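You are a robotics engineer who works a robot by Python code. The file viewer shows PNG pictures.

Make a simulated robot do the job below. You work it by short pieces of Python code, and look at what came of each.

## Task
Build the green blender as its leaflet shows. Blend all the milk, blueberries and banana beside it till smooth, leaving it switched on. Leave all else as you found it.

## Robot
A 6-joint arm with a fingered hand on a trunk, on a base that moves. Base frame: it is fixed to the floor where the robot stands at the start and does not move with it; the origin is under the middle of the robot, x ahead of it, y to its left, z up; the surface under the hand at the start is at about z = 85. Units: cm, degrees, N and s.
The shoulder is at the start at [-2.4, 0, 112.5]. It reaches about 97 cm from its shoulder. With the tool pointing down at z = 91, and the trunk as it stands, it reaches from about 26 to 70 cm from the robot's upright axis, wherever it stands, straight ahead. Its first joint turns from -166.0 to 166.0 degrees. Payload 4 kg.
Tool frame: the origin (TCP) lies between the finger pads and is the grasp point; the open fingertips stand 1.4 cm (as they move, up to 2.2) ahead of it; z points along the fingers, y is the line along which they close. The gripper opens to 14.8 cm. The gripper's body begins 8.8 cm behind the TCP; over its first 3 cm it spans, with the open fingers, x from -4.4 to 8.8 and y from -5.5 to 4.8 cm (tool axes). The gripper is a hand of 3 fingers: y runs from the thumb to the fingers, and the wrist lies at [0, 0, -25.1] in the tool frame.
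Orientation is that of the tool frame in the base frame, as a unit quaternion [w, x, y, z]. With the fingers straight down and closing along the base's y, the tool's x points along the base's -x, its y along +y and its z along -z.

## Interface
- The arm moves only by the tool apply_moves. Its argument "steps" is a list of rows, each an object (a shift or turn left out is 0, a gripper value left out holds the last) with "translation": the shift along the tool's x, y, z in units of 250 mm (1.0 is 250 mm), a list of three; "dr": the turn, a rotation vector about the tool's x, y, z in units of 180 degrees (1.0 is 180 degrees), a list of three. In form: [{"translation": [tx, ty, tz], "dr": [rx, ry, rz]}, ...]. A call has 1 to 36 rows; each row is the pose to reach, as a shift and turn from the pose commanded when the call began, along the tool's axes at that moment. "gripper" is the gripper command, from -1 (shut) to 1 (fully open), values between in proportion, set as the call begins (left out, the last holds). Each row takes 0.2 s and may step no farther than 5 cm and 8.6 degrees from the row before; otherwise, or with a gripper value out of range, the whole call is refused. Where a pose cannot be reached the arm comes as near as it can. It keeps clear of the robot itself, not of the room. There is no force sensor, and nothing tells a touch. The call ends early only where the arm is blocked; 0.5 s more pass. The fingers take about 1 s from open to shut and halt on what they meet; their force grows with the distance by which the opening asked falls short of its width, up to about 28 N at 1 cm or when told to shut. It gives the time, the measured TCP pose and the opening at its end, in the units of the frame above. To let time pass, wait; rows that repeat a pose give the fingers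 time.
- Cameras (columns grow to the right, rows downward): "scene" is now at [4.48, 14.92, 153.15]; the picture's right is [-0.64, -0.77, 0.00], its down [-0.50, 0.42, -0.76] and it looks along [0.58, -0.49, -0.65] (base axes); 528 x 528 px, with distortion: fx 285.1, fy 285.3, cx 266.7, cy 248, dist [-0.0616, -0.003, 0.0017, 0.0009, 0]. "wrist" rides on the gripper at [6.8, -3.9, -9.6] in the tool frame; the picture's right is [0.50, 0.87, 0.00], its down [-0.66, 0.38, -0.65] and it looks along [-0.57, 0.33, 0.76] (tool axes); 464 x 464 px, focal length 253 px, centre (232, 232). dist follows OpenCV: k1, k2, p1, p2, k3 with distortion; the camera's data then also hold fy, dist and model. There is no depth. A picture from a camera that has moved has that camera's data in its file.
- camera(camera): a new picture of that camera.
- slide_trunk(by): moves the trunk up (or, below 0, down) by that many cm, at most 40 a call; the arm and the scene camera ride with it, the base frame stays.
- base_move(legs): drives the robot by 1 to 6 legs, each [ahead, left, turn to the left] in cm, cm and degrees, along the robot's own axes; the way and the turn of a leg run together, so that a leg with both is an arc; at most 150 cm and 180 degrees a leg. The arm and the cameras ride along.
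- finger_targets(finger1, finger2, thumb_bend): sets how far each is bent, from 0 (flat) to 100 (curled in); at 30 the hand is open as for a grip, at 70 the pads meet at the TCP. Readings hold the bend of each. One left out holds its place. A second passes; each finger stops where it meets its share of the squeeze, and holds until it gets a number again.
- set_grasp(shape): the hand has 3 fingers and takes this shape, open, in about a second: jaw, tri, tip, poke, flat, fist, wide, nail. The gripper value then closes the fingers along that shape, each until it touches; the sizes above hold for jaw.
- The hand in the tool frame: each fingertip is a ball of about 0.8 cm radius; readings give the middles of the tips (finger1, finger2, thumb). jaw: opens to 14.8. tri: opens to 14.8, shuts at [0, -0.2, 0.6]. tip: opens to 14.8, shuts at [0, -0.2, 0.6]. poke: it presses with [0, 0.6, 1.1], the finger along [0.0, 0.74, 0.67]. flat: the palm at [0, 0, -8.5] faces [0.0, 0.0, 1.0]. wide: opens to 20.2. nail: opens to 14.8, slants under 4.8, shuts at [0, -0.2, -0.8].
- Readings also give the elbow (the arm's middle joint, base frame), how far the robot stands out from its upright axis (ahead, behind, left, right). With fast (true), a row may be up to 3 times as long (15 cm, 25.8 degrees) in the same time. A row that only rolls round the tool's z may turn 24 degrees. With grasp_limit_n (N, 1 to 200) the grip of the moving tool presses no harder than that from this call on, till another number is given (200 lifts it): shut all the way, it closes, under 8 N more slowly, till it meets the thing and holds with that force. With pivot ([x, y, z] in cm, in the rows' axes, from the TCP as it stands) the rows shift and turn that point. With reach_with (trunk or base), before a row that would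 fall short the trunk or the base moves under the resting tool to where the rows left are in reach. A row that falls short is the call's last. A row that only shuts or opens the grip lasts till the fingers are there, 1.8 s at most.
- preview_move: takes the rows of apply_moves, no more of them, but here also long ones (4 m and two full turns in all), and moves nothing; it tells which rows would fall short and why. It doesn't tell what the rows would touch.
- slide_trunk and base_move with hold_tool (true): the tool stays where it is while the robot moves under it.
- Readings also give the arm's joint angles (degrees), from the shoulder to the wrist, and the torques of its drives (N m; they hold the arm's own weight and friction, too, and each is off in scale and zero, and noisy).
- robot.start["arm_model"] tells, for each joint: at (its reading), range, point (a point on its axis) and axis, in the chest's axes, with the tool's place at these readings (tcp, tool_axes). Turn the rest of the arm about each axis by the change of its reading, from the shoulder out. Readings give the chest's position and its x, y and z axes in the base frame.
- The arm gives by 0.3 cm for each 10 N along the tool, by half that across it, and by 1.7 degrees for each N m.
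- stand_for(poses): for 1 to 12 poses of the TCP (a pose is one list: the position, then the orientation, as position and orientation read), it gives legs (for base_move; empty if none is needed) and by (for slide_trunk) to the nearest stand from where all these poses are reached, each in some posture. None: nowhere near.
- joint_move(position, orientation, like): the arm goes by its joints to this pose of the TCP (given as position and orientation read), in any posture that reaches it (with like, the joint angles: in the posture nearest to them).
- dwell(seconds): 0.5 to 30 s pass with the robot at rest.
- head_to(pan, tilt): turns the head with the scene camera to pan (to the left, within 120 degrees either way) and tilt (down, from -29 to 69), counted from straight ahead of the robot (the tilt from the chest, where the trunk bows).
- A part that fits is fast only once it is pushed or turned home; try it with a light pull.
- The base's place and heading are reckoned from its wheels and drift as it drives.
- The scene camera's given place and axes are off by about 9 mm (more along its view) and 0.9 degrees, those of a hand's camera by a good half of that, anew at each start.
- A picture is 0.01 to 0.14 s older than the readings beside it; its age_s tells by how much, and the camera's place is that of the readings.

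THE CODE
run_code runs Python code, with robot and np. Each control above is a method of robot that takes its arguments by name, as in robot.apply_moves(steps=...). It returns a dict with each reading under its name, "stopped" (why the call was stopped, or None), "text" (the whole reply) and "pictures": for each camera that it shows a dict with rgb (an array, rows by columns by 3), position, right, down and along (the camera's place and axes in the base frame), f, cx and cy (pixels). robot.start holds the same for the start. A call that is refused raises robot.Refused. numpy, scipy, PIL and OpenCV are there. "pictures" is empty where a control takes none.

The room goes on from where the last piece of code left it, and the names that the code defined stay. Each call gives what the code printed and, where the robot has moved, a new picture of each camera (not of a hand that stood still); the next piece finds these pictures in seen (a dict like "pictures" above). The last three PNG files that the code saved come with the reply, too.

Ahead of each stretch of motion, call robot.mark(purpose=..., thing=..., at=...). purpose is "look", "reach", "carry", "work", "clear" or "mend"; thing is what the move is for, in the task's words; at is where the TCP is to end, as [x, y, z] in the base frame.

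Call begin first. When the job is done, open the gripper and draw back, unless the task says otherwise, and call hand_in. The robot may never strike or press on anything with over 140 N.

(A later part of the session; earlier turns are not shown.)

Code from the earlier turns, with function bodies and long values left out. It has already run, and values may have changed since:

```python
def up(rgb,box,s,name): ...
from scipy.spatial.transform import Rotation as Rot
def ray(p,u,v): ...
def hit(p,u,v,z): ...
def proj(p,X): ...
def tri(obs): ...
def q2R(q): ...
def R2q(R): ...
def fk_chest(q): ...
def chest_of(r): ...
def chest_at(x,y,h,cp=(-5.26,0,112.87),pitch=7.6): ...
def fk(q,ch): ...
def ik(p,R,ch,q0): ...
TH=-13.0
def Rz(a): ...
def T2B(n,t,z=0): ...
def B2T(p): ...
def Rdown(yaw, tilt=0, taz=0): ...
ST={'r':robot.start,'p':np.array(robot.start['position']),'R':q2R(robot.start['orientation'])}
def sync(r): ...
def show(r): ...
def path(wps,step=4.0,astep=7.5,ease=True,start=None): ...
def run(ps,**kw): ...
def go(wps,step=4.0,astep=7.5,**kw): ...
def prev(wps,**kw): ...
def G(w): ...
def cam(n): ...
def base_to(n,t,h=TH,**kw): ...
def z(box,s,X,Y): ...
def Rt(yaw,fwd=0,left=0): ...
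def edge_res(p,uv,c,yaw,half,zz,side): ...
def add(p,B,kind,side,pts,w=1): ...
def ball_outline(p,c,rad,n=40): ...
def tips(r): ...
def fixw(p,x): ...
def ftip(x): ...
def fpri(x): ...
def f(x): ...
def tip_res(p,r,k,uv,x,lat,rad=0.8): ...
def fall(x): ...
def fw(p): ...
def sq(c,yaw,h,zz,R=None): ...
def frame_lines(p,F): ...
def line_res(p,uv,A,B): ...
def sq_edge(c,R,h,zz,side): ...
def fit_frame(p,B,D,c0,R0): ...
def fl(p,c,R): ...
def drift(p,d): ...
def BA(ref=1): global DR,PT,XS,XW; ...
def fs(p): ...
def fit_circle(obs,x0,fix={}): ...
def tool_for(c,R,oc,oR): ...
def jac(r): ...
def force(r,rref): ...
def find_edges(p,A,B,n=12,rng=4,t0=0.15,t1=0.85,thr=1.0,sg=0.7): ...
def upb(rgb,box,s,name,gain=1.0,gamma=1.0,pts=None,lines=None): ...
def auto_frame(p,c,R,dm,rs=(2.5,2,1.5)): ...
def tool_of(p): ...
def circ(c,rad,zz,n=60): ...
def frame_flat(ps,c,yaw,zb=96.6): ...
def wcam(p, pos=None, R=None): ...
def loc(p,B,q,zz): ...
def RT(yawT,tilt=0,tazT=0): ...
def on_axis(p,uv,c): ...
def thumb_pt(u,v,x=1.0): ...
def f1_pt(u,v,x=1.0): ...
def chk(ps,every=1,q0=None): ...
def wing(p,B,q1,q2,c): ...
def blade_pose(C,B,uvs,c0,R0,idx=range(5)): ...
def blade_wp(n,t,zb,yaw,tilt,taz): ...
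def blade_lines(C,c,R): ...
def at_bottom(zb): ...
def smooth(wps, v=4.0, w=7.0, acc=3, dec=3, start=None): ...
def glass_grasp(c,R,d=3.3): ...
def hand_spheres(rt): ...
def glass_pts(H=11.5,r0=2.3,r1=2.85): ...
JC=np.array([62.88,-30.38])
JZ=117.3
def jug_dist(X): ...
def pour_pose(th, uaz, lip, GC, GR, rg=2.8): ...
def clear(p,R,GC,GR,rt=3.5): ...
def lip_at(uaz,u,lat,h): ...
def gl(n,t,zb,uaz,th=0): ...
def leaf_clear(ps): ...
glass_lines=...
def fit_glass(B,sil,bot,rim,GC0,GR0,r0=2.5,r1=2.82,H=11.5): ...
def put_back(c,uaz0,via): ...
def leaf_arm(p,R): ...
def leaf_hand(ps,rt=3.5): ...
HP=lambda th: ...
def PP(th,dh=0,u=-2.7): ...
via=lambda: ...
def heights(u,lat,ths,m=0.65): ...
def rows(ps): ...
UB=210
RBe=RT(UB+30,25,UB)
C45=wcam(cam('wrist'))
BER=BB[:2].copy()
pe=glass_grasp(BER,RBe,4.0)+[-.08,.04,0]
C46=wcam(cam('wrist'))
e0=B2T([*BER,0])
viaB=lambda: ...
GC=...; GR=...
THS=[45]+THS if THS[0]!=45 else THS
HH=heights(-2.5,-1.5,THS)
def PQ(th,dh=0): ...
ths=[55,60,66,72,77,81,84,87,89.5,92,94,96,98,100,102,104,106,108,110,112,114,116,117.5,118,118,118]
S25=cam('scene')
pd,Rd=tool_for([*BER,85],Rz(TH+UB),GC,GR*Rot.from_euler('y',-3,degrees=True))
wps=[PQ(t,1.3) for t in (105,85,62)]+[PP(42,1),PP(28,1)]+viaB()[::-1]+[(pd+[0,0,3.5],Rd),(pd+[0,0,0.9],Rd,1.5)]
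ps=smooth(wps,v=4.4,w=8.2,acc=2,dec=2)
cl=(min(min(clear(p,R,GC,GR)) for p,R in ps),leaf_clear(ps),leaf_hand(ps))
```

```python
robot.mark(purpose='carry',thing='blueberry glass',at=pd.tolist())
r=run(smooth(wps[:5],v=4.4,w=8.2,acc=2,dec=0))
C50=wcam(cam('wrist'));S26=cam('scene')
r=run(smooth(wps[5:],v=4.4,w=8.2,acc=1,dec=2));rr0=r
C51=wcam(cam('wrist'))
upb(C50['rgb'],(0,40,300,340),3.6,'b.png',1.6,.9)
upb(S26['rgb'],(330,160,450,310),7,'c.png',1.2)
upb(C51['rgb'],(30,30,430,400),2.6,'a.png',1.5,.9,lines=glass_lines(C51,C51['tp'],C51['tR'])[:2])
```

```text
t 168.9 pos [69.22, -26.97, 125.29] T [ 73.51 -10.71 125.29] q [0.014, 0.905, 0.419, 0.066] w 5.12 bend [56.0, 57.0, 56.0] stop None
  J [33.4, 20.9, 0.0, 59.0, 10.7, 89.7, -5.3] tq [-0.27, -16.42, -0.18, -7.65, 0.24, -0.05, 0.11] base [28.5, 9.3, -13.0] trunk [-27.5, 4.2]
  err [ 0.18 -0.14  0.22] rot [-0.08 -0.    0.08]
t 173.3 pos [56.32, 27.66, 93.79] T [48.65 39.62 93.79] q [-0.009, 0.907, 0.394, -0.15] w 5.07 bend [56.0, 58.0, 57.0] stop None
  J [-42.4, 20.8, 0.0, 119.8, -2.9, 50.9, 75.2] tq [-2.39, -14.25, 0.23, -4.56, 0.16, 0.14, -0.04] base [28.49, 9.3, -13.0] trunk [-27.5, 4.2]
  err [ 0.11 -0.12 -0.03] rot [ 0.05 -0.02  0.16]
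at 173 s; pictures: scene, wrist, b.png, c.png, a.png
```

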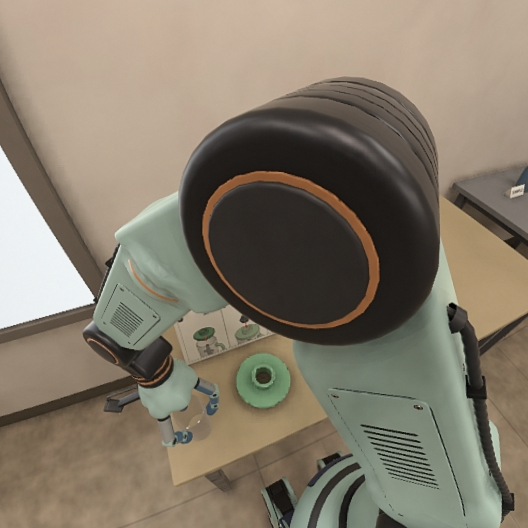

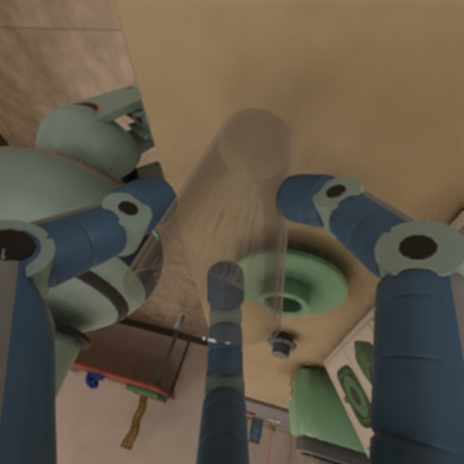

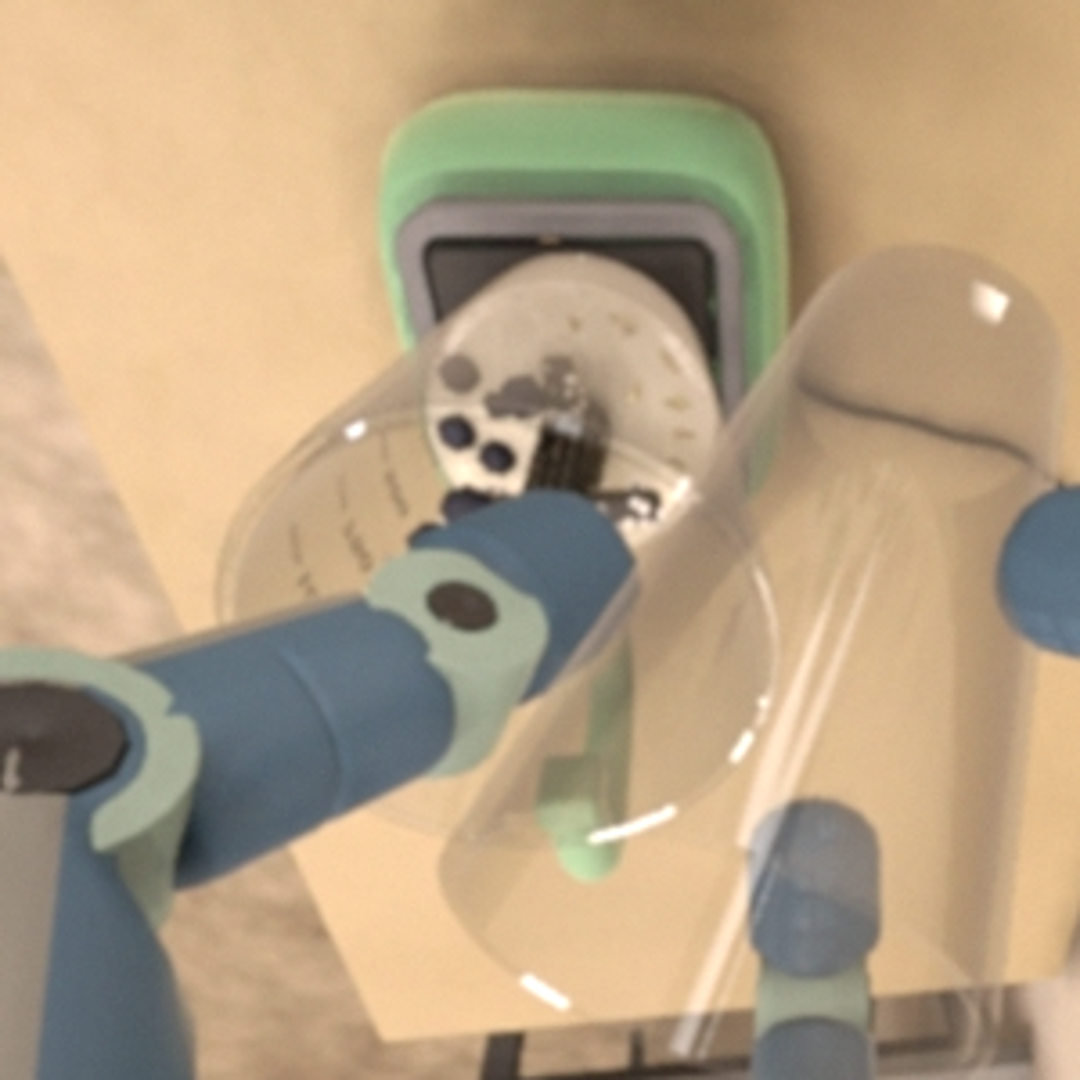

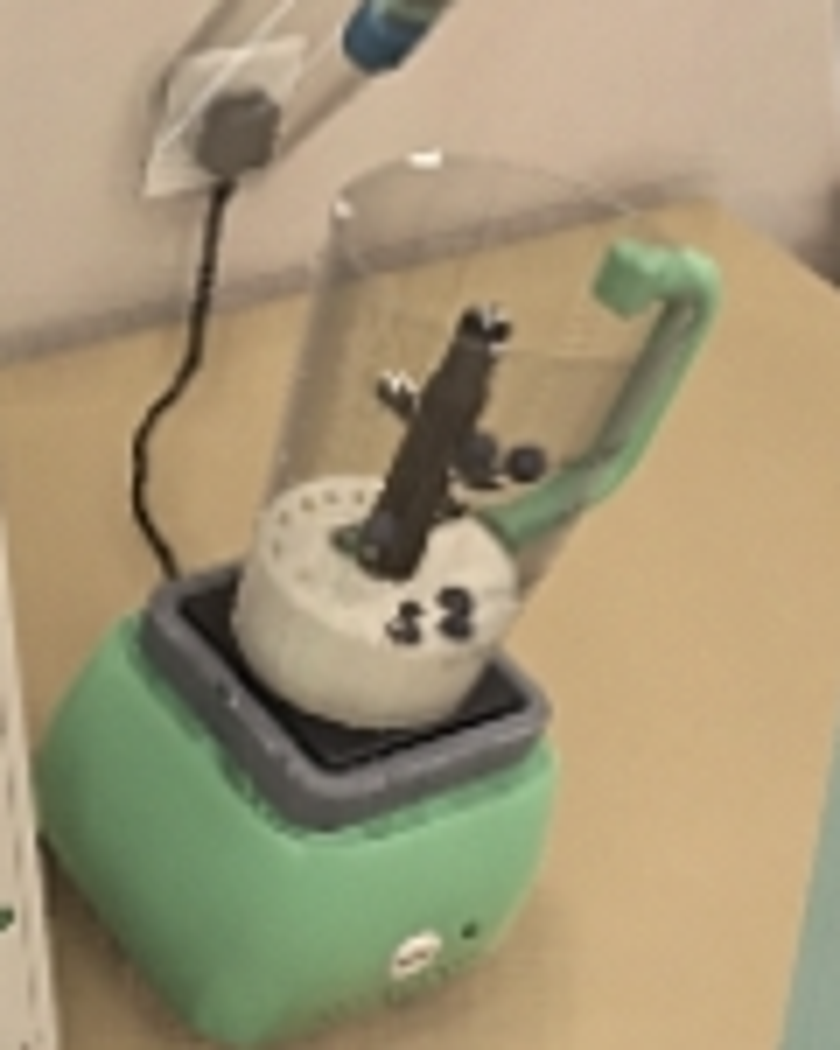

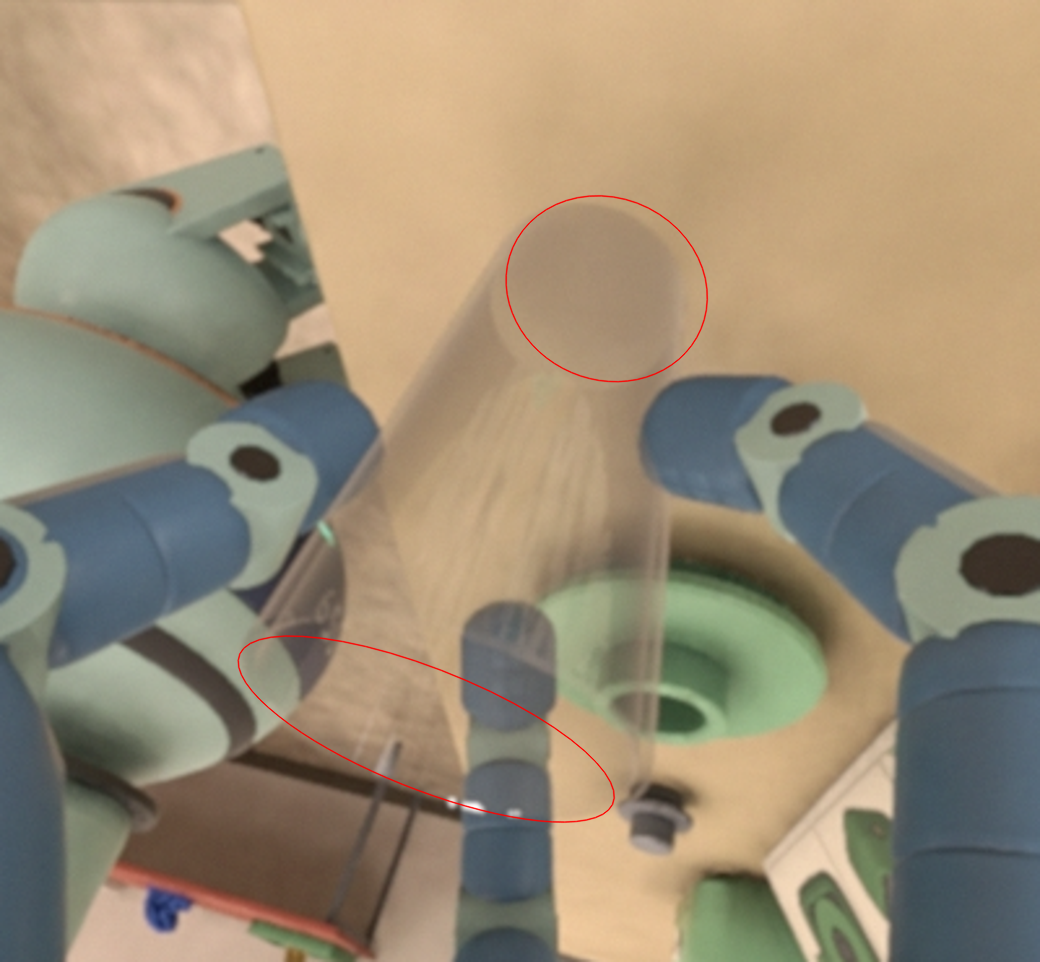

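```python
GC,GR=fit_glass(((30,30),2.6),[(492,262),(440,345),(390,420),(280,590),(682,300),(677,365),(668,560),(655,750)],[(525,218),(575,203),(625,213),(663,250)],[(470,806),(515,814),(300,735)],GC,GR,r0=2.45,r1=2.85)
print('alpha',np.degrees(np.arccos(-GR.apply([0,0,1])[2])),'bottom',C51['tp']+C51['tR'].apply(GC))
pd,Rd=tool_for([*BER,85],Rz(TH+UB),GC,GR);pd+=[-.1,.05,0];print(pd)
r=go([(pd+[0,0,0.4],Rd),(pd+[0,0,-0.2],Rd,0.35)],astep=3);print(force(r,rr0))
robot.mark(purpose='clear',thing='blueberry glass',at=(pd+[0,0,10]).tolist())
r=run([(pd+[0,0,-.2],Rd)]*2+[(pd+[0,0,h],Rd) for h in (0.2,1,2.5,4.5,7,9.5)],gripper=G(9.5))
C52=wcam(cam('wrist'))
upb(C52['rgb'],(100,0,420,330),3.2,'a.png',1.5,.9,lines=[proj(C52,circ(BER,2.8,96.5)),proj(C52,circ(BER,2.5,85))])
Bi=((220,200),6);Bj=((100,0),3.2)
flg=[(C46,z(*Bi,*q)) for q in [(90,440),(150,365),(280,343),(450,370),(620,435),(740,530),(790,620),(750,690),(620,718)]]+[(C45,z(*Bj,*q)) for q in [(506,695),(535,770),(680,822),(790,800),(829,735)]]
LF=fit_circle(flg,[57,11,87,6])
nk=[(C46,z(*Bi,*q)) for q in [(255,620),(330,574),(450,605),(535,690),(470,730),(340,700)]]+[(C45,z(*Bj,*q)) for q in [(579,755),(640,724),(713,775),(650,808)]]
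LN=fit_circle(nk,[57,11,89,2.3])
hl=[(C46,z(*Bi,*q)) for q in [(272,625),(340,603),(440,635),(495,685),(440,705),(340,680)]]+[(C45,z(*Bj,*q)) for q in [(595,760),(640,738),(695,772),(650,797)]]
LH=fit_circle(hl,[57,11,89,1.7])
print('plug',fit_circle([(C46,z(*Bi,*q)) for q in [(380,288),(520,310),(640,380)]],[57,11,85,5.2],{0:LN[0],1:LN[1],2:85}))
print('neck foot',fit_circle([(C46,z(*Bi,*q)) for q in [(330,485),(420,487),(520,535)]],[57,11,87,2.3],{0:LN[0],1:LN[1],3:LN[3]}))
```

```text
[ 0.28 -0.01 -0.01  0.9  -5.61] [-0.03 -0.04 -0.01  0.01 -0.   -0.02  0.03  0.01  0.04  0.03  0.03  0.06
  0.02  0.01  0.    0.03 -0.   -0.  ]
alpha 14.684341681495983 bottom [56.06 27.41 85.81]
[56.35 27.75 92.99]
t 174.2 pos [56.51, 27.62, 92.96] T [48.85 39.62 92.96] q [-0.012, 0.909, 0.396, -0.127] w 5.07 bend [56.0, 58.0, 57.0] stop None
  J [-42.1, 20.5, 0.0, 121.7, -2.9, 46.5, 74.8] tq [-2.76, -11.74, -0.2, -4.06, 0.24, -0.04, 0.08] base [28.5, 9.3, -13.0] trunk [-27.5, 4.2]
  err [ 0.16 -0.13  0.17] rot [-0.2  -0.09  0.17]
[ 0.61 -0.55  4.33]
t 177.1 pos [56.5, 27.69, 102.47] T [ 48.82  39.69 102.47] q [-0.012, 0.909, 0.396, -0.126] w 9.3 bend [44.0, 45.0, 45.0] stop None
  J [-43.3, 9.9, 0.0, 117.7, -2.2, 61.1, 75.1] tq [-1.46, -11.96, 0.49, -5.65, 0.14, 0.27, -0.06] base [28.49, 9.29, -13.0] trunk [-27.5, 4.2]
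  err [ 0.15 -0.06 -0.02] rot [-0.16 -0.19  0.17]
circle [56.52 10.73 86.61  6.18] T [52.66 23.17 86.61] 0.14
circle [56.76 11.25 88.83  2.57] T [52.77 23.73 88.83] 0.16
circle [56.68 11.3  88.88  1.81] T [52.69 23.76 88.88] 0.07
circle [56.76 11.25 85.    5.13] T [52.77 23.73 85.  ] 0.13
plug [56.76 11.25 85.    5.13]
circle [56.76 11.25 87.04  2.57] T [52.77 23.73 87.04] 0.12
neck foot [56.76 11.25 87.04  2.57]
at 177 s; pictures: scene, wrist, a.png
```

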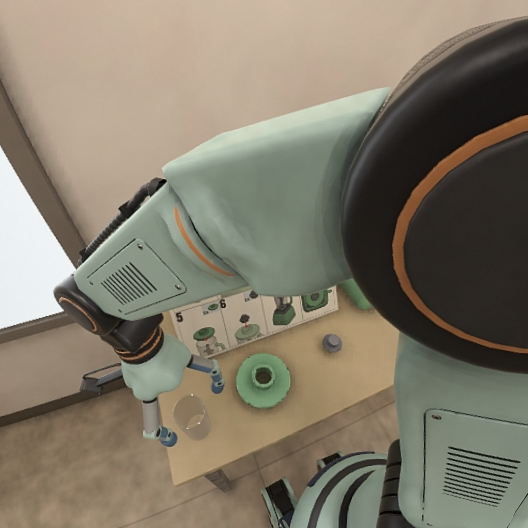

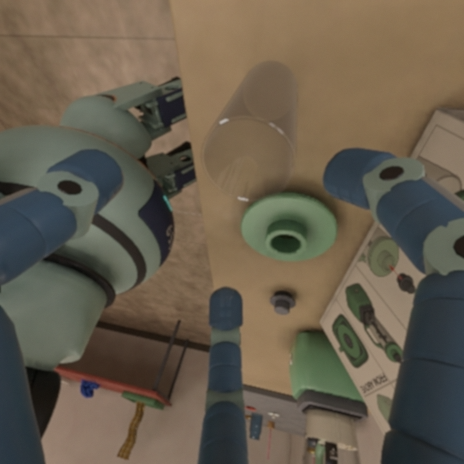

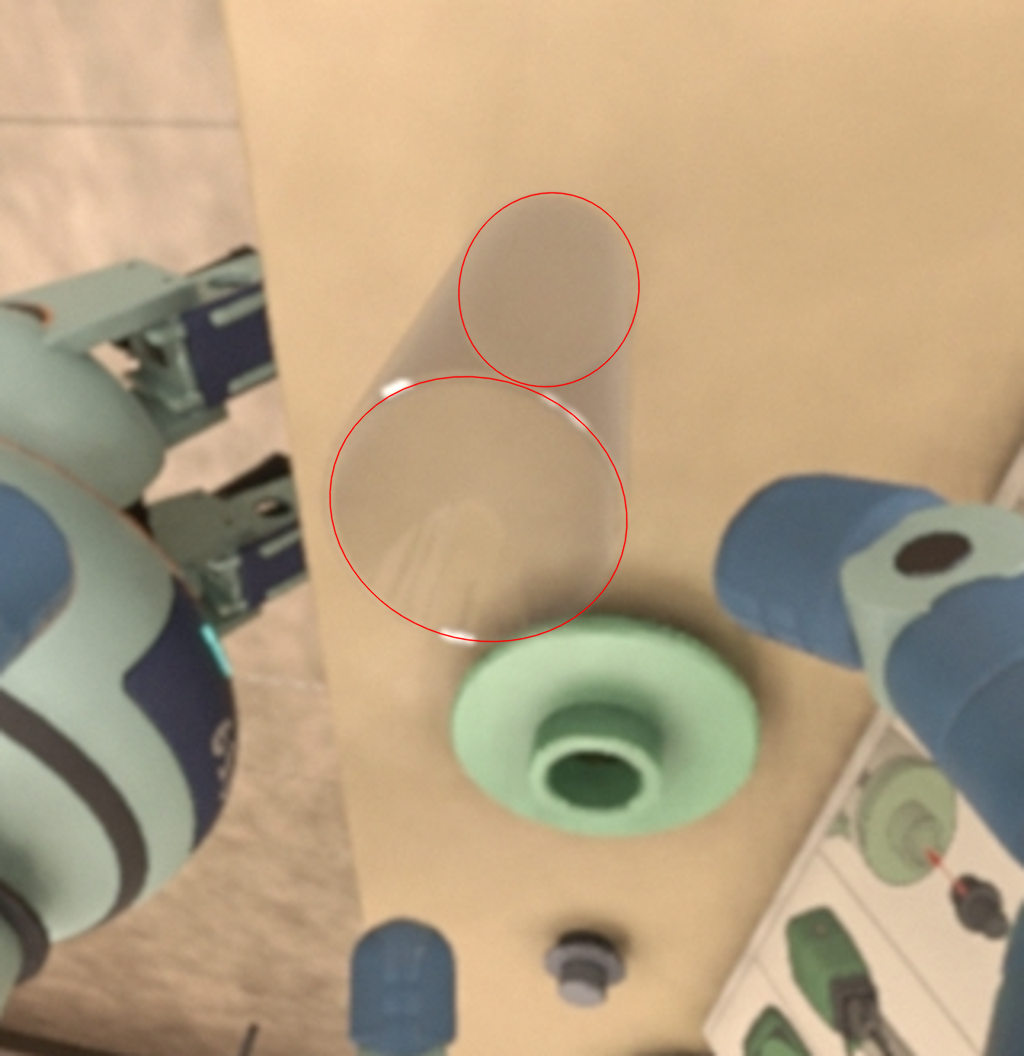

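```python
LID=np.array([56.75,11.25]);RL=RT(-140)
robot.mark(purpose='reach',thing='lid',at=[*LID,88.65])
ps=smooth([(T2B(51,31,103),RT(-130,7,210)),(np.array([*LID,95.5]),RL)],v=3.5,acc=1,dec=2);chk(ps+[(np.array([*LID,88.65]),RL)],4)
r=run(ps,gripper=G(8))
C53=wcam(cam('wrist'))
upb(C53['rgb'],(100,0,400,280),3.6,'a.png',1.5,.9,lines=[proj(C53,circ(LID,a,b)) for a,b in((2.5,88.85),(1.8,88.85),(6.1,87))])
```

```text
0 [ 49.1  38.1 102.7] [-41.   8. 120.  -3.  60.  75.] 0.0 wrist [ 54.  41. 127.]
4 [ 51.9  27.5 101.3] [-24.  -2. 133.  -5.  46.  72.] 0.0 wrist [ 53.  28. 126.]
8 [52.8 23.7 88.6] [-16.  15. 142.  -7.  16.  73.] 0.0 wrist [ 53.  24. 114.]
t 179.2 pos [56.85, 11.11, 95.57] T [52.89 23.61 95.57] q [0.0, 0.972, 0.235, -0.002] w 7.95 bend [48.0, 49.0, 49.0] stop None
  J [-16.0, 3.0, 0.0, 139.9, -4.4, 29.9, 69.6] tq [-1.88, -9.36, -0.2, -4.54, 0.12, 0.05, -0.09] base [28.49, 9.29, -13.0] trunk [-27.5, 4.2]
  err [ 0.1  -0.14  0.07] rot [-0.05  0.22  0.18]
at 179 s; pictures: scene, wrist, a.png
```

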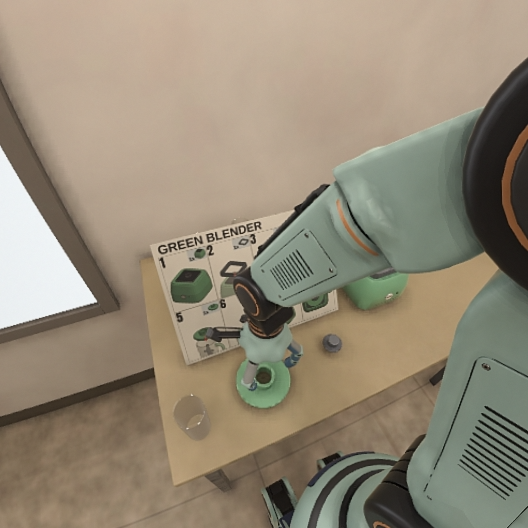

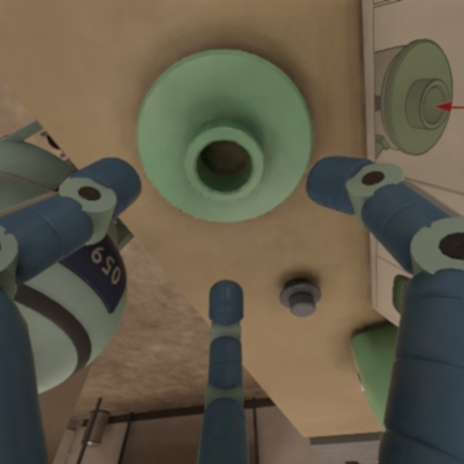

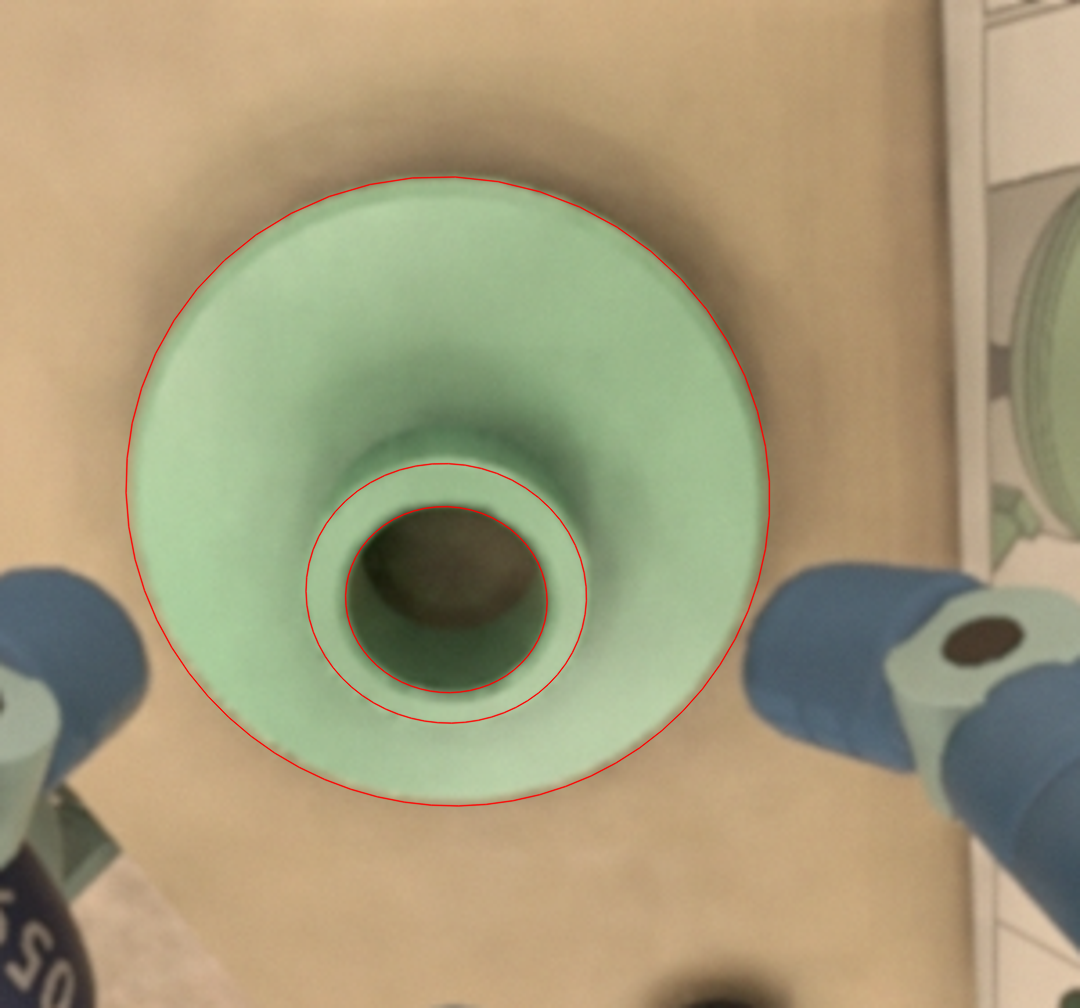

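```python
pl=np.array([*(LID+[-.08,.08]),88.65])
prev([(pl,RL)])
r=run(smooth([(pl+[0,0,3],RL),(pl,RL,1.5)],v=2.5,acc=1,dec=2))
r=run([(pl,RL)]*3,gripper=-1,grasp_limit_n=24);print(r['fingertips'],tips(r)[:,2])
C54=wcam(cam('wrist'))
RL2=RT(-185)
ph=np.array([*(JC+[-.1,.08]),122.3])
ps=smooth([(pl+[0,0,2.5],RL,1.5),(T2B(54,20,101),RT(-147)),(T2B(59,5,118),RT(-165)),(T2B(65,-8,125),RT(-178)),(ph+[0,0,2],RL2,3),(ph,RL2,1.5)],v=4.2,acc=2,dec=2)
chk(ps,5)
upb(C54['rgb'],(60,20,420,360),3,'a.png',1.5,.9,lines=[proj(C54,circ(LID,a,b)) for a,b in((2.5,88.85),(1.8,88.85),(6.1,87))])
if r['width']>3.5:
    robot.mark(purpose='carry',thing='lid',at=[*JC,119.5])
    r=run(ps);print(r['fingertips']);rl1=r
    C55=wcam(cam('wrist'));S27=cam('scene')
    d_=C55['tp']-C54['tp'];lc=C55['tp']+C55['tR'].apply(C54['tR'].inv().apply(np.array([*LID,85])-C54['tp']));print(lc)
    upb(C55['rgb'],(60,20,420,360),3,'b.png',1.5,.9,lines=[proj(C55,circ(lc,a,lc[2]+b)) for a,b in((2.5,3.85),(1.8,3.85),(6.1,2))])
    upb(S27['rgb'],(335,130,455,300),6.5,'c.png',1.2,lines=[proj(fs(S27),circ(lc,6.1,lc[2]+2)),proj(fs(S27),circ(JC,5.8,JZ))])
```

```text
every row is in reach
fingertips at the last pose, as now bent (base frame): [[61.7, 11.0, 88.1], [54.3, 7.2, 88.2], [54.6, 15.5, 88.1]]
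t 180.7 pos [56.86, 11.25, 88.61] T [52.87 23.75 88.61] q [0.002, 0.972, 0.235, -0.001] w 7.95 bend [48.0, 49.0, 49.0] stop None
  J [-15.7, 14.7, 0.0, 141.8, -8.0, 16.4, 73.2] tq [-1.83, -11.5, 0.2, -2.96, 0.04, -0.12, 0.11] base [28.49, 9.3, -13.0] trunk [-27.5, 4.2]
  err [ 0.19 -0.08 -0.04] rot [-0.25  0.06  0.18]
t 182.5 pos [56.86, 11.25, 88.61] T [52.87 23.75 88.61] q [0.002, 0.972, 0.235, -0.001] w 4.7 bend [58.0, 58.0, 58.0] stop None
  J [-15.7, 14.7, 0.0, 141.8, -8.1, 16.4, 73.2] tq [-1.11, -11.12, -0.6, -3.61, 0.1, -0.06, 0.01] base [28.49, 9.3, -13.0] trunk [-27.5, 4.2]
  err [ 0.19 -0.08 -0.04] rot [-0.25  0.06  0.18]
[[2.73, 1.47, 0.47], [-2.73, 1.57, 0.5], [0.02, -3.02, 0.43]] [88.14 88.12 88.17]
0 [52.7 23.8 88.9] [-16.  14. 142.  -7.  17.  73.] 0.0 wrist [ 53.  24. 114.]
5 [ 54.5  18.7 103.3] [ -6.  -7. 134.  -1.  46.  66.] 0.0 wrist [ 54.  19. 128.]
10 [ 59.   5. 118.] [ 18.  -8. 108.   3.  72.  56.] 0.0 wrist [ 59.   5. 143.]
15 [ 66.6 -11.8 124.9] [36. 14. 69.  4. 90. 56.] 0.0 wrist [ 67. -12. 150.]
19 [ 68.  -15.4 122.3] [38. 20. 65.  5. 89. 57.] 0.0 wrist [ 68. -15. 147.]
t 186.8 pos [63.01, -30.36, 122.37] T [ 68.22 -15.41 122.37] q [-0.002, 0.988, -0.156, 0.0] w 4.7 bend [59.0, 58.0, 57.0] stop None
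  J [37.8, 20.3, 0.0, 64.9, 4.7, 88.9, 57.4] tq [-0.97, -17.67, 0.03, -6.94, 0.09, -0.08, 0.11] base [28.49, 9.29, -13.0] trunk [-27.5, 4.2]
  err [ 0.23 -0.06  0.07] rot [ 0.23 -0.04  0.05]
[[2.73, 1.47, 0.47], [-2.73, 1.57, 0.5], [0.02, -3.02, 0.43]]
[ 62.86 -30.28 118.65]
at 187 s; pictures: scene, wrist, a.png, b.png, c.png
```

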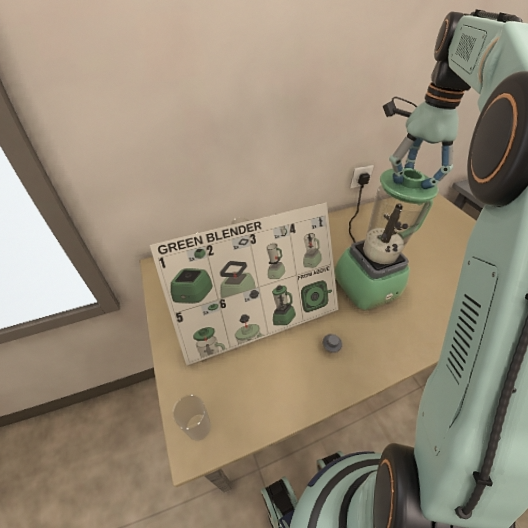

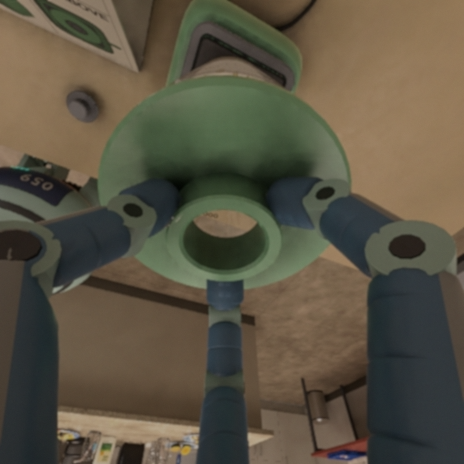

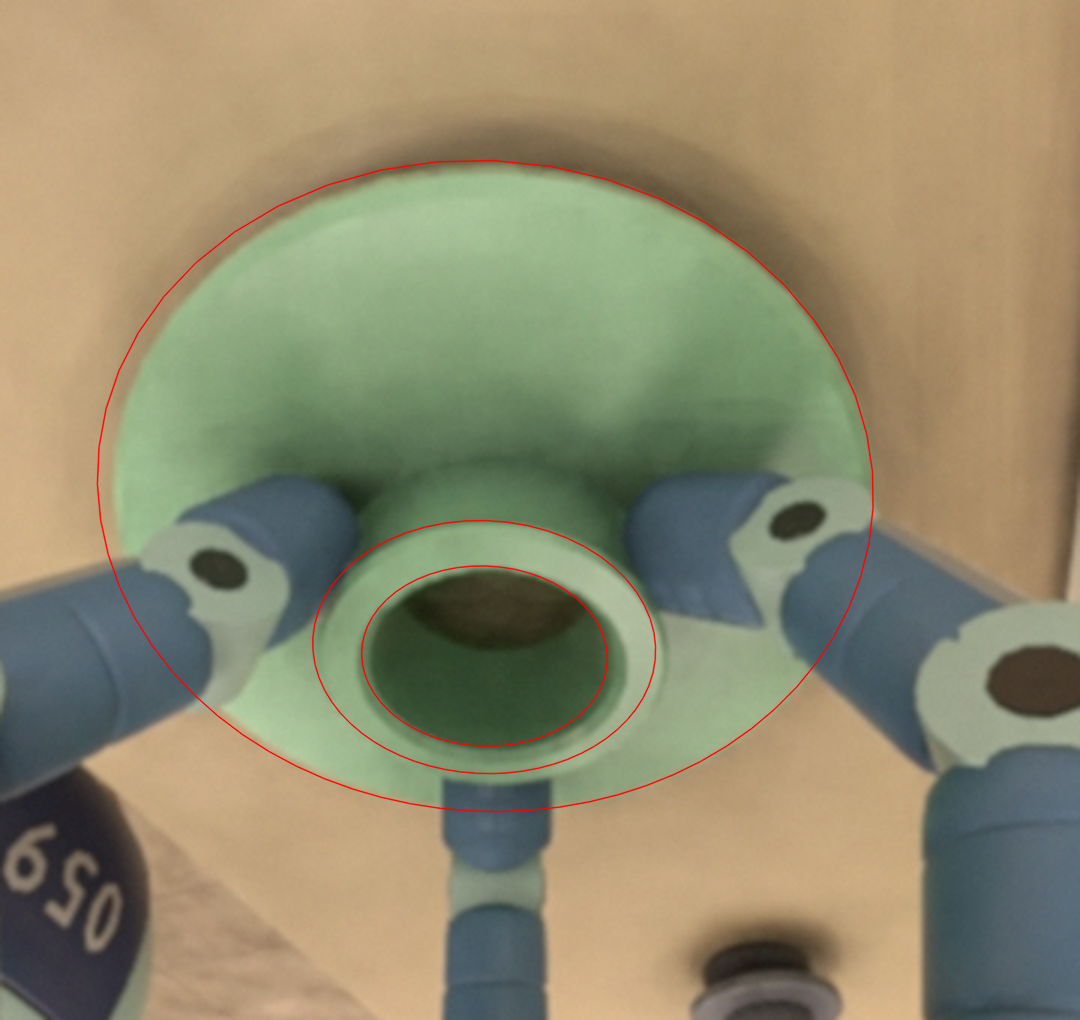

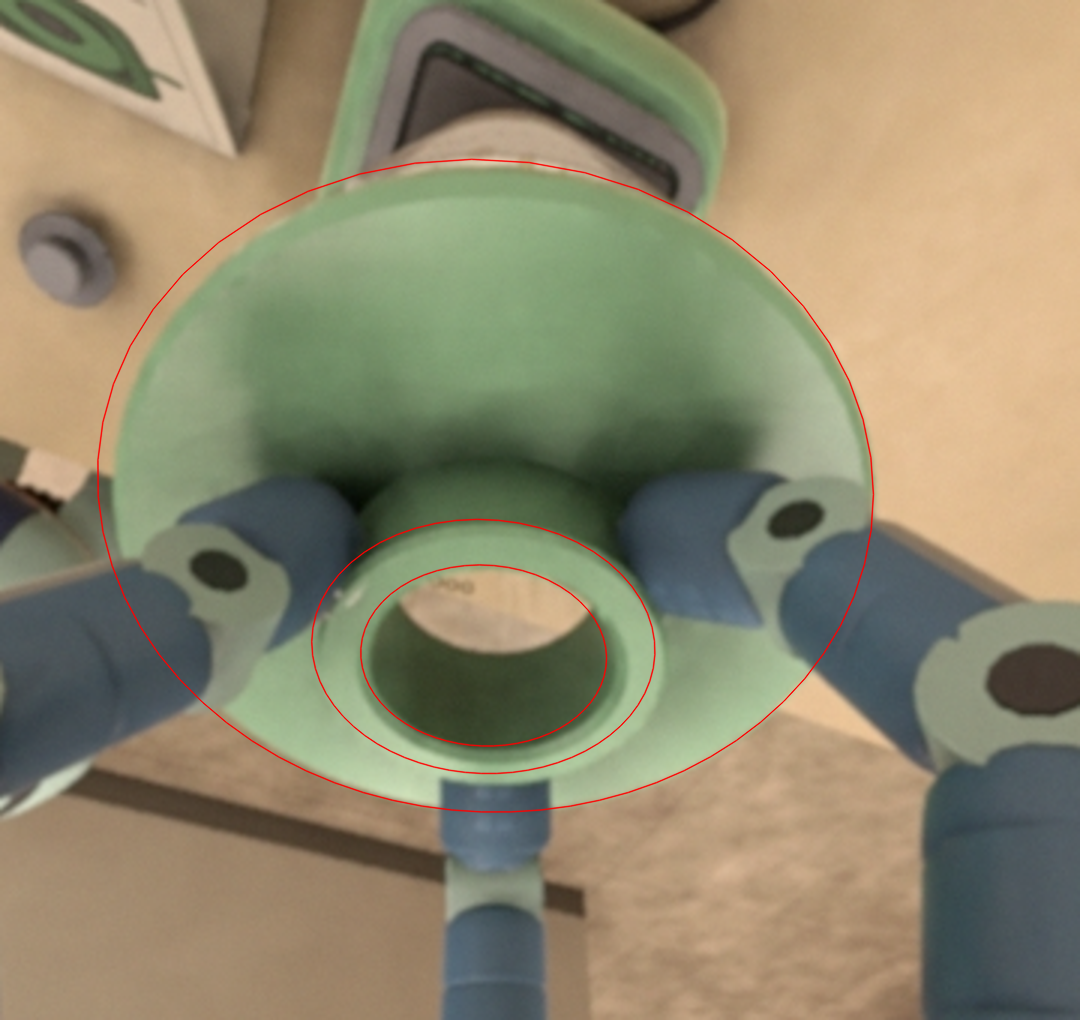

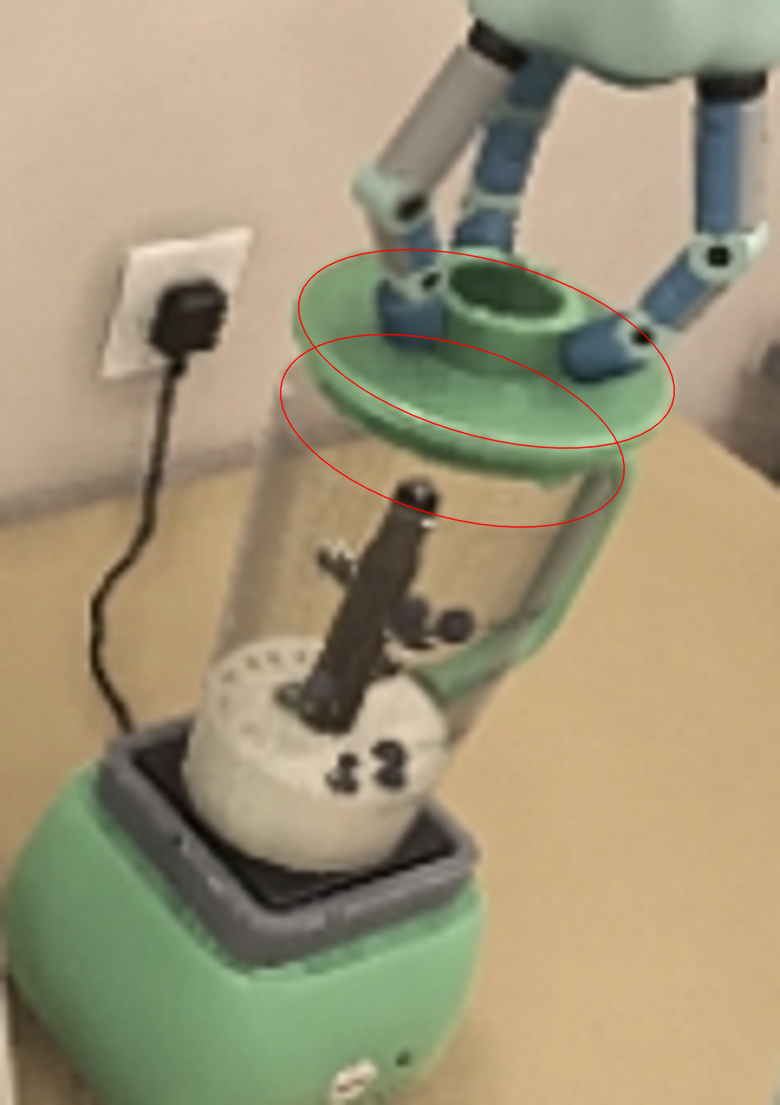

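```python
pk=ph+[-0.05,-0.05,0]
def lz(zz): return np.array([pk[0],pk[1],zz])
r=go([(lz(121.3),RL2,0.5),(lz(120.1),RL2,0.3)]);F=force(r,rl1);print(F)
if F[2]<5:
    robot.mark(purpose='work',thing='lid',at=lz(119.5).tolist())
    r=go([(lz(118.75),RL2,0.3)]);print(force(r,rl1),r['fingertips'])
C56=cam('wrist');S28=cam('scene')
upb(C56['rgb'],(60,20,420,360),3,'b.png',1.5,.9)
upb(S28['rgb'],(335,130,455,300),6.5,'c.png',1.2)
```

```text
t 188.7 pos [62.92, -30.39, 120.11] T [ 68.14 -15.46 120.11] q [-0.002, 0.988, -0.155, 0.001] w 4.7 bend [59.0, 58.0, 57.0] stop None
  J [37.7, 20.0, 0.0, 68.8, 4.7, 85.2, 57.2] tq [-0.42, -17.7, 0.04, -7.17, 0.17, -0.25, 0.09] base [28.49, 9.3, -13.0] trunk [-27.5, 4.2]
  err [ 0.19 -0.04  0.01] rot [ 0.21 -0.15  0.17]
[-0.54  0.44 -0.24]
t 189.9 pos [62.85, -30.32, 119.35] T [ 68.06 -15.4  119.35] q [0.001, 0.988, -0.155, 0.0] w 4.75 bend [59.0, 58.0, 57.0] stop None
  J [37.5, 19.9, 0.0, 70.4, 4.7, 83.6, 57.2] tq [-0.77, -9.95, -0.32, -2.92, 0.17, 0.06, 0.02] base [28.5, 9.29, -13.0] trunk [-27.5, 4.2]
  err [0.12 0.03 0.6 ] rot [-0.11  0.02  0.17]
[ 0.19 -0.39 12.32] [[2.73, 1.47, 0.47], [-2.7, 1.53, 0.46], [0.02, -3.02, 0.43]]
at 190 s; pictures: scene, wrist, b.png, c.png
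```

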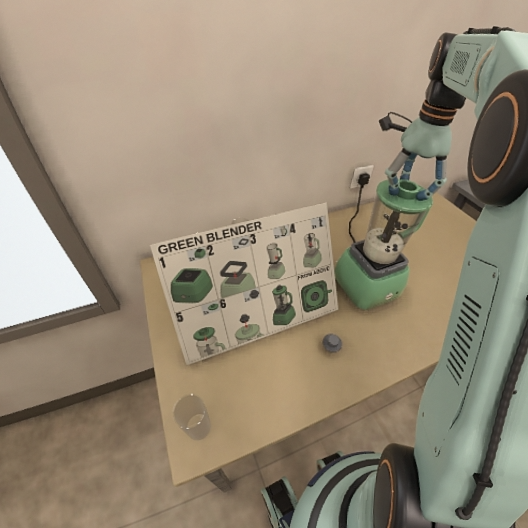

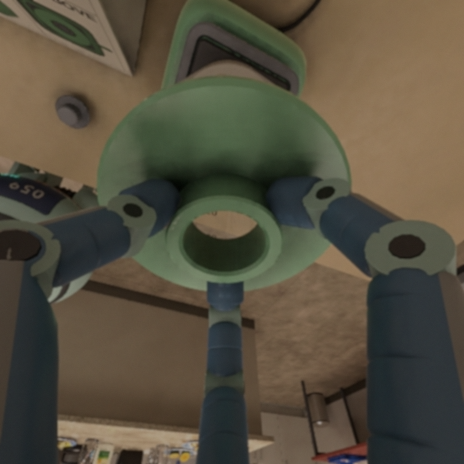

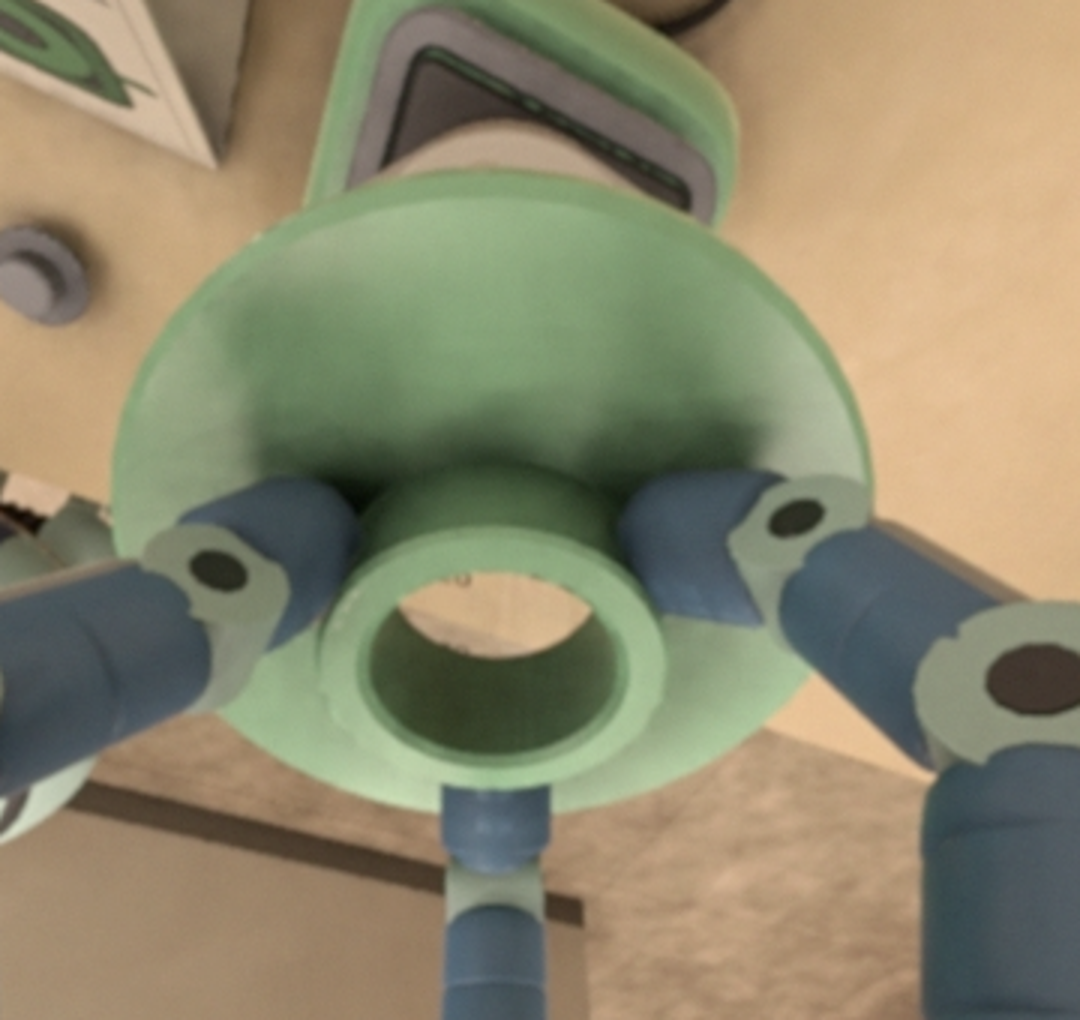

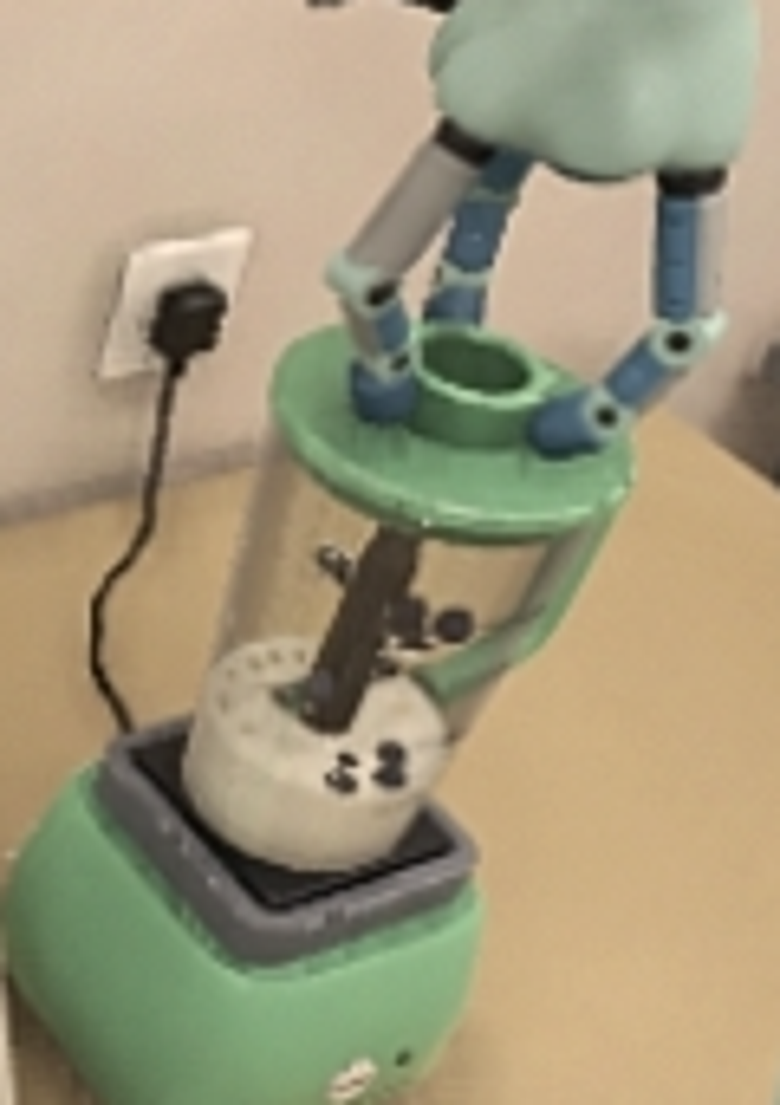

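```python
r=go([(lz(118.2),RL2,0.3)]);print(force(r,rl1))
Sa=cam('scene')
r=go([(lz(119.7),RL2,0.6)]);print(force(r,rl1))
Sb=cam('scene');Cb=cam('wrist')
upb(np.hstack([Sa['rgb'][160:300,340:440],Sb['rgb'][160:300,340:440]]),(0,0,200,140),6,'b.png',1.2)
```

```text
t 192.4 pos [62.98, -30.26, 119.18] T [ 68.17 -15.32 119.18] q [0.001, 0.988, -0.156, 0.004] w 4.82 bend [59.0, 58.0, 57.0] stop None
  J [37.5, 19.8, 0.0, 70.8, 4.8, 83.1, 57.2] tq [-0.52, -4.88, 0.1, 0.29, 0.1, 0.36, -0.02] base [28.5, 9.29, -12.9] trunk [-27.5, 4.2]
  err [0.25 0.09 0.98] rot [-0.18 -0.43  0.05]
[ 1.14 -0.97 21.05]
t 193.4 pos [63.0, -30.57, 119.5] T [ 68.26 -15.61 119.5 ] q [-0.001, 0.988, -0.156, -0.001] w 4.78 bend [59.0, 57.0, 57.0] stop None
  J [37.6, 20.2, 0.0, 69.7, 4.7, 84.3, 57.2] tq [-0.34, -21.48, 0.2, -9.65, 0.3, -0.28, 0.09] base [28.49, 9.29, -13.0] trunk [-27.5, 4.2]
  err [ 0.27 -0.22 -0.2 ] rot [0.13 0.1  0.05]
[-1.03  0.25 -7.21]
at 193 s; pictures: scene, wrist, b.png
```

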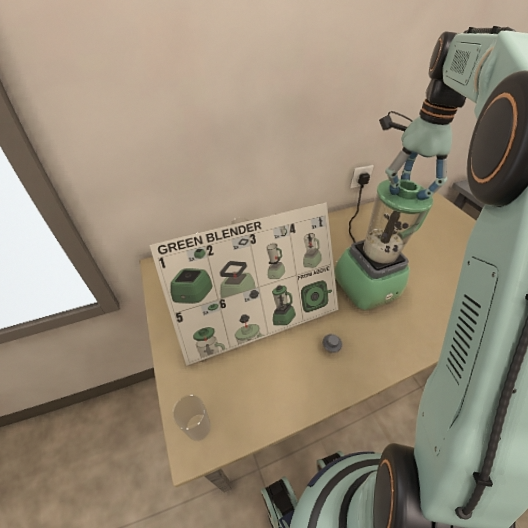

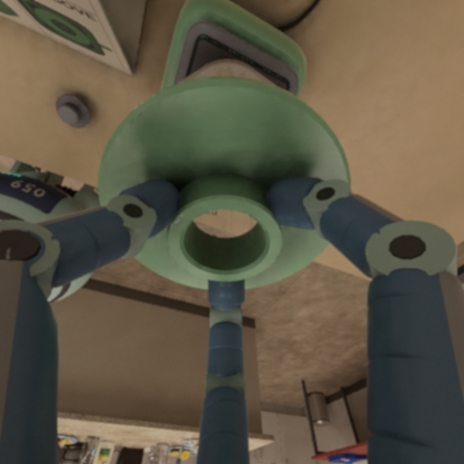

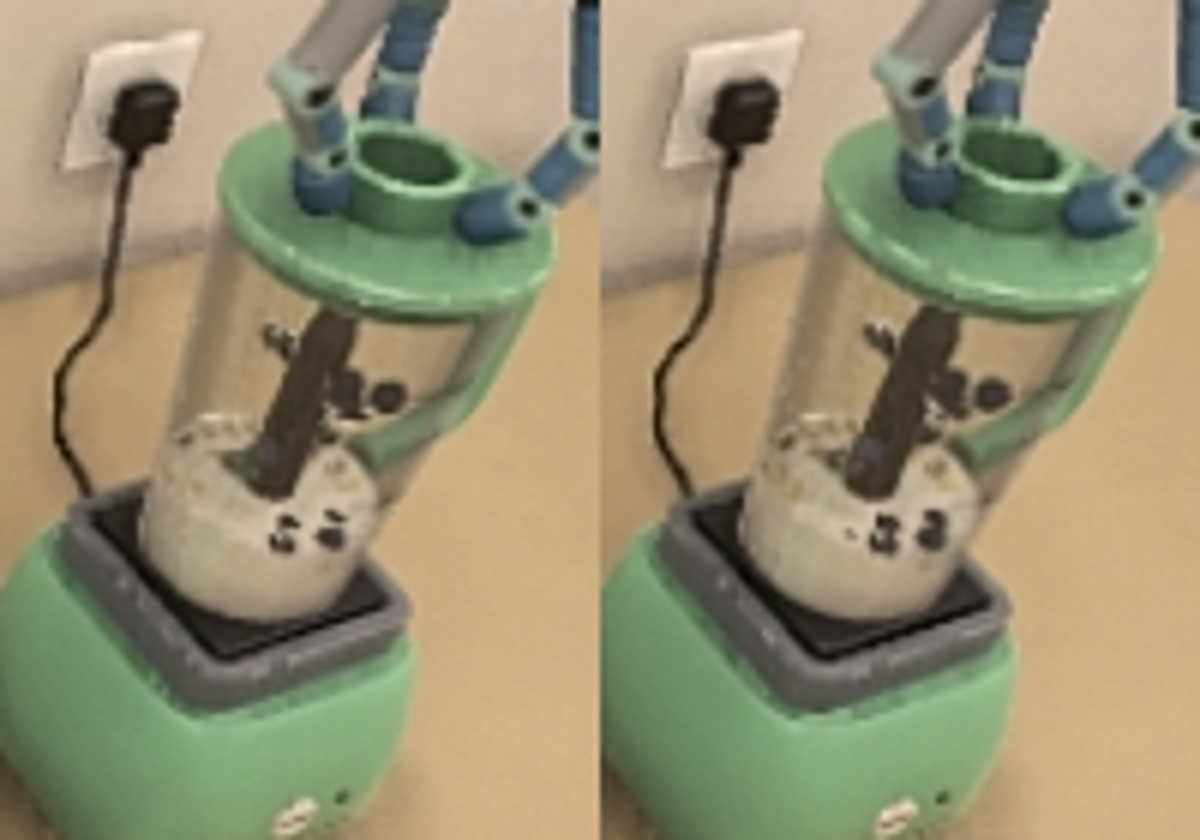

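```python
for nm in ['C45','C46','C51','C52','C53','C54','C55']:
    p=globals()[nm]; print(nm, np.round(p['position'],1), proj(p,[[54.5,-8.1,88.0],[54.5,-8.1,85]]).round(0).tolist())
s=fs(cam('scene')); uv=proj(s,[54.5,-8.1,87])[0]; print(uv)
upb(s['rgb'],(int(uv[0])-40,int(uv[1])-40,int(uv[0])+40,int(uv[1])+40),10,'a.png')
uv=proj(C46,[54.5,-8.1,87])[0]; print(uv)
upb(C46['rgb'],(int(uv[0])-40,int(uv[1])-40,int(uv[0])+40,int(uv[1])+40),10,'b.png')
upb(s['rgb'],(0,0,528,528),2,'c.png')
```

```text
C45 [ 62.3  36.  107.9] [[296.0, 301.0], [300.0, 287.0]]
C46 [62.  35.9 98.8] [[284.0, 352.0], [289.0, 334.0]]
C51 [ 60.6  35.8 100.5] [[282.0, 354.0], [284.0, 335.0]]
C52 [ 60.5  35.6 109.5] [[283.0, 310.0], [285.0, 295.0]]
C53 [ 61.4  17.3 103.9] [[305.0, 308.0], [300.0, 286.0]]
C54 [61.3 17.4 97. ] [[321.0, 374.0], [313.0, 342.0]]
C55 [ 70.4 -29.2 130.7] [[81.0, 108.0], [89.0, 103.0]]
[333.36 341.72]
[286.01 346.06]
at 193 s; pictures: a.png, b.png, c.png
```

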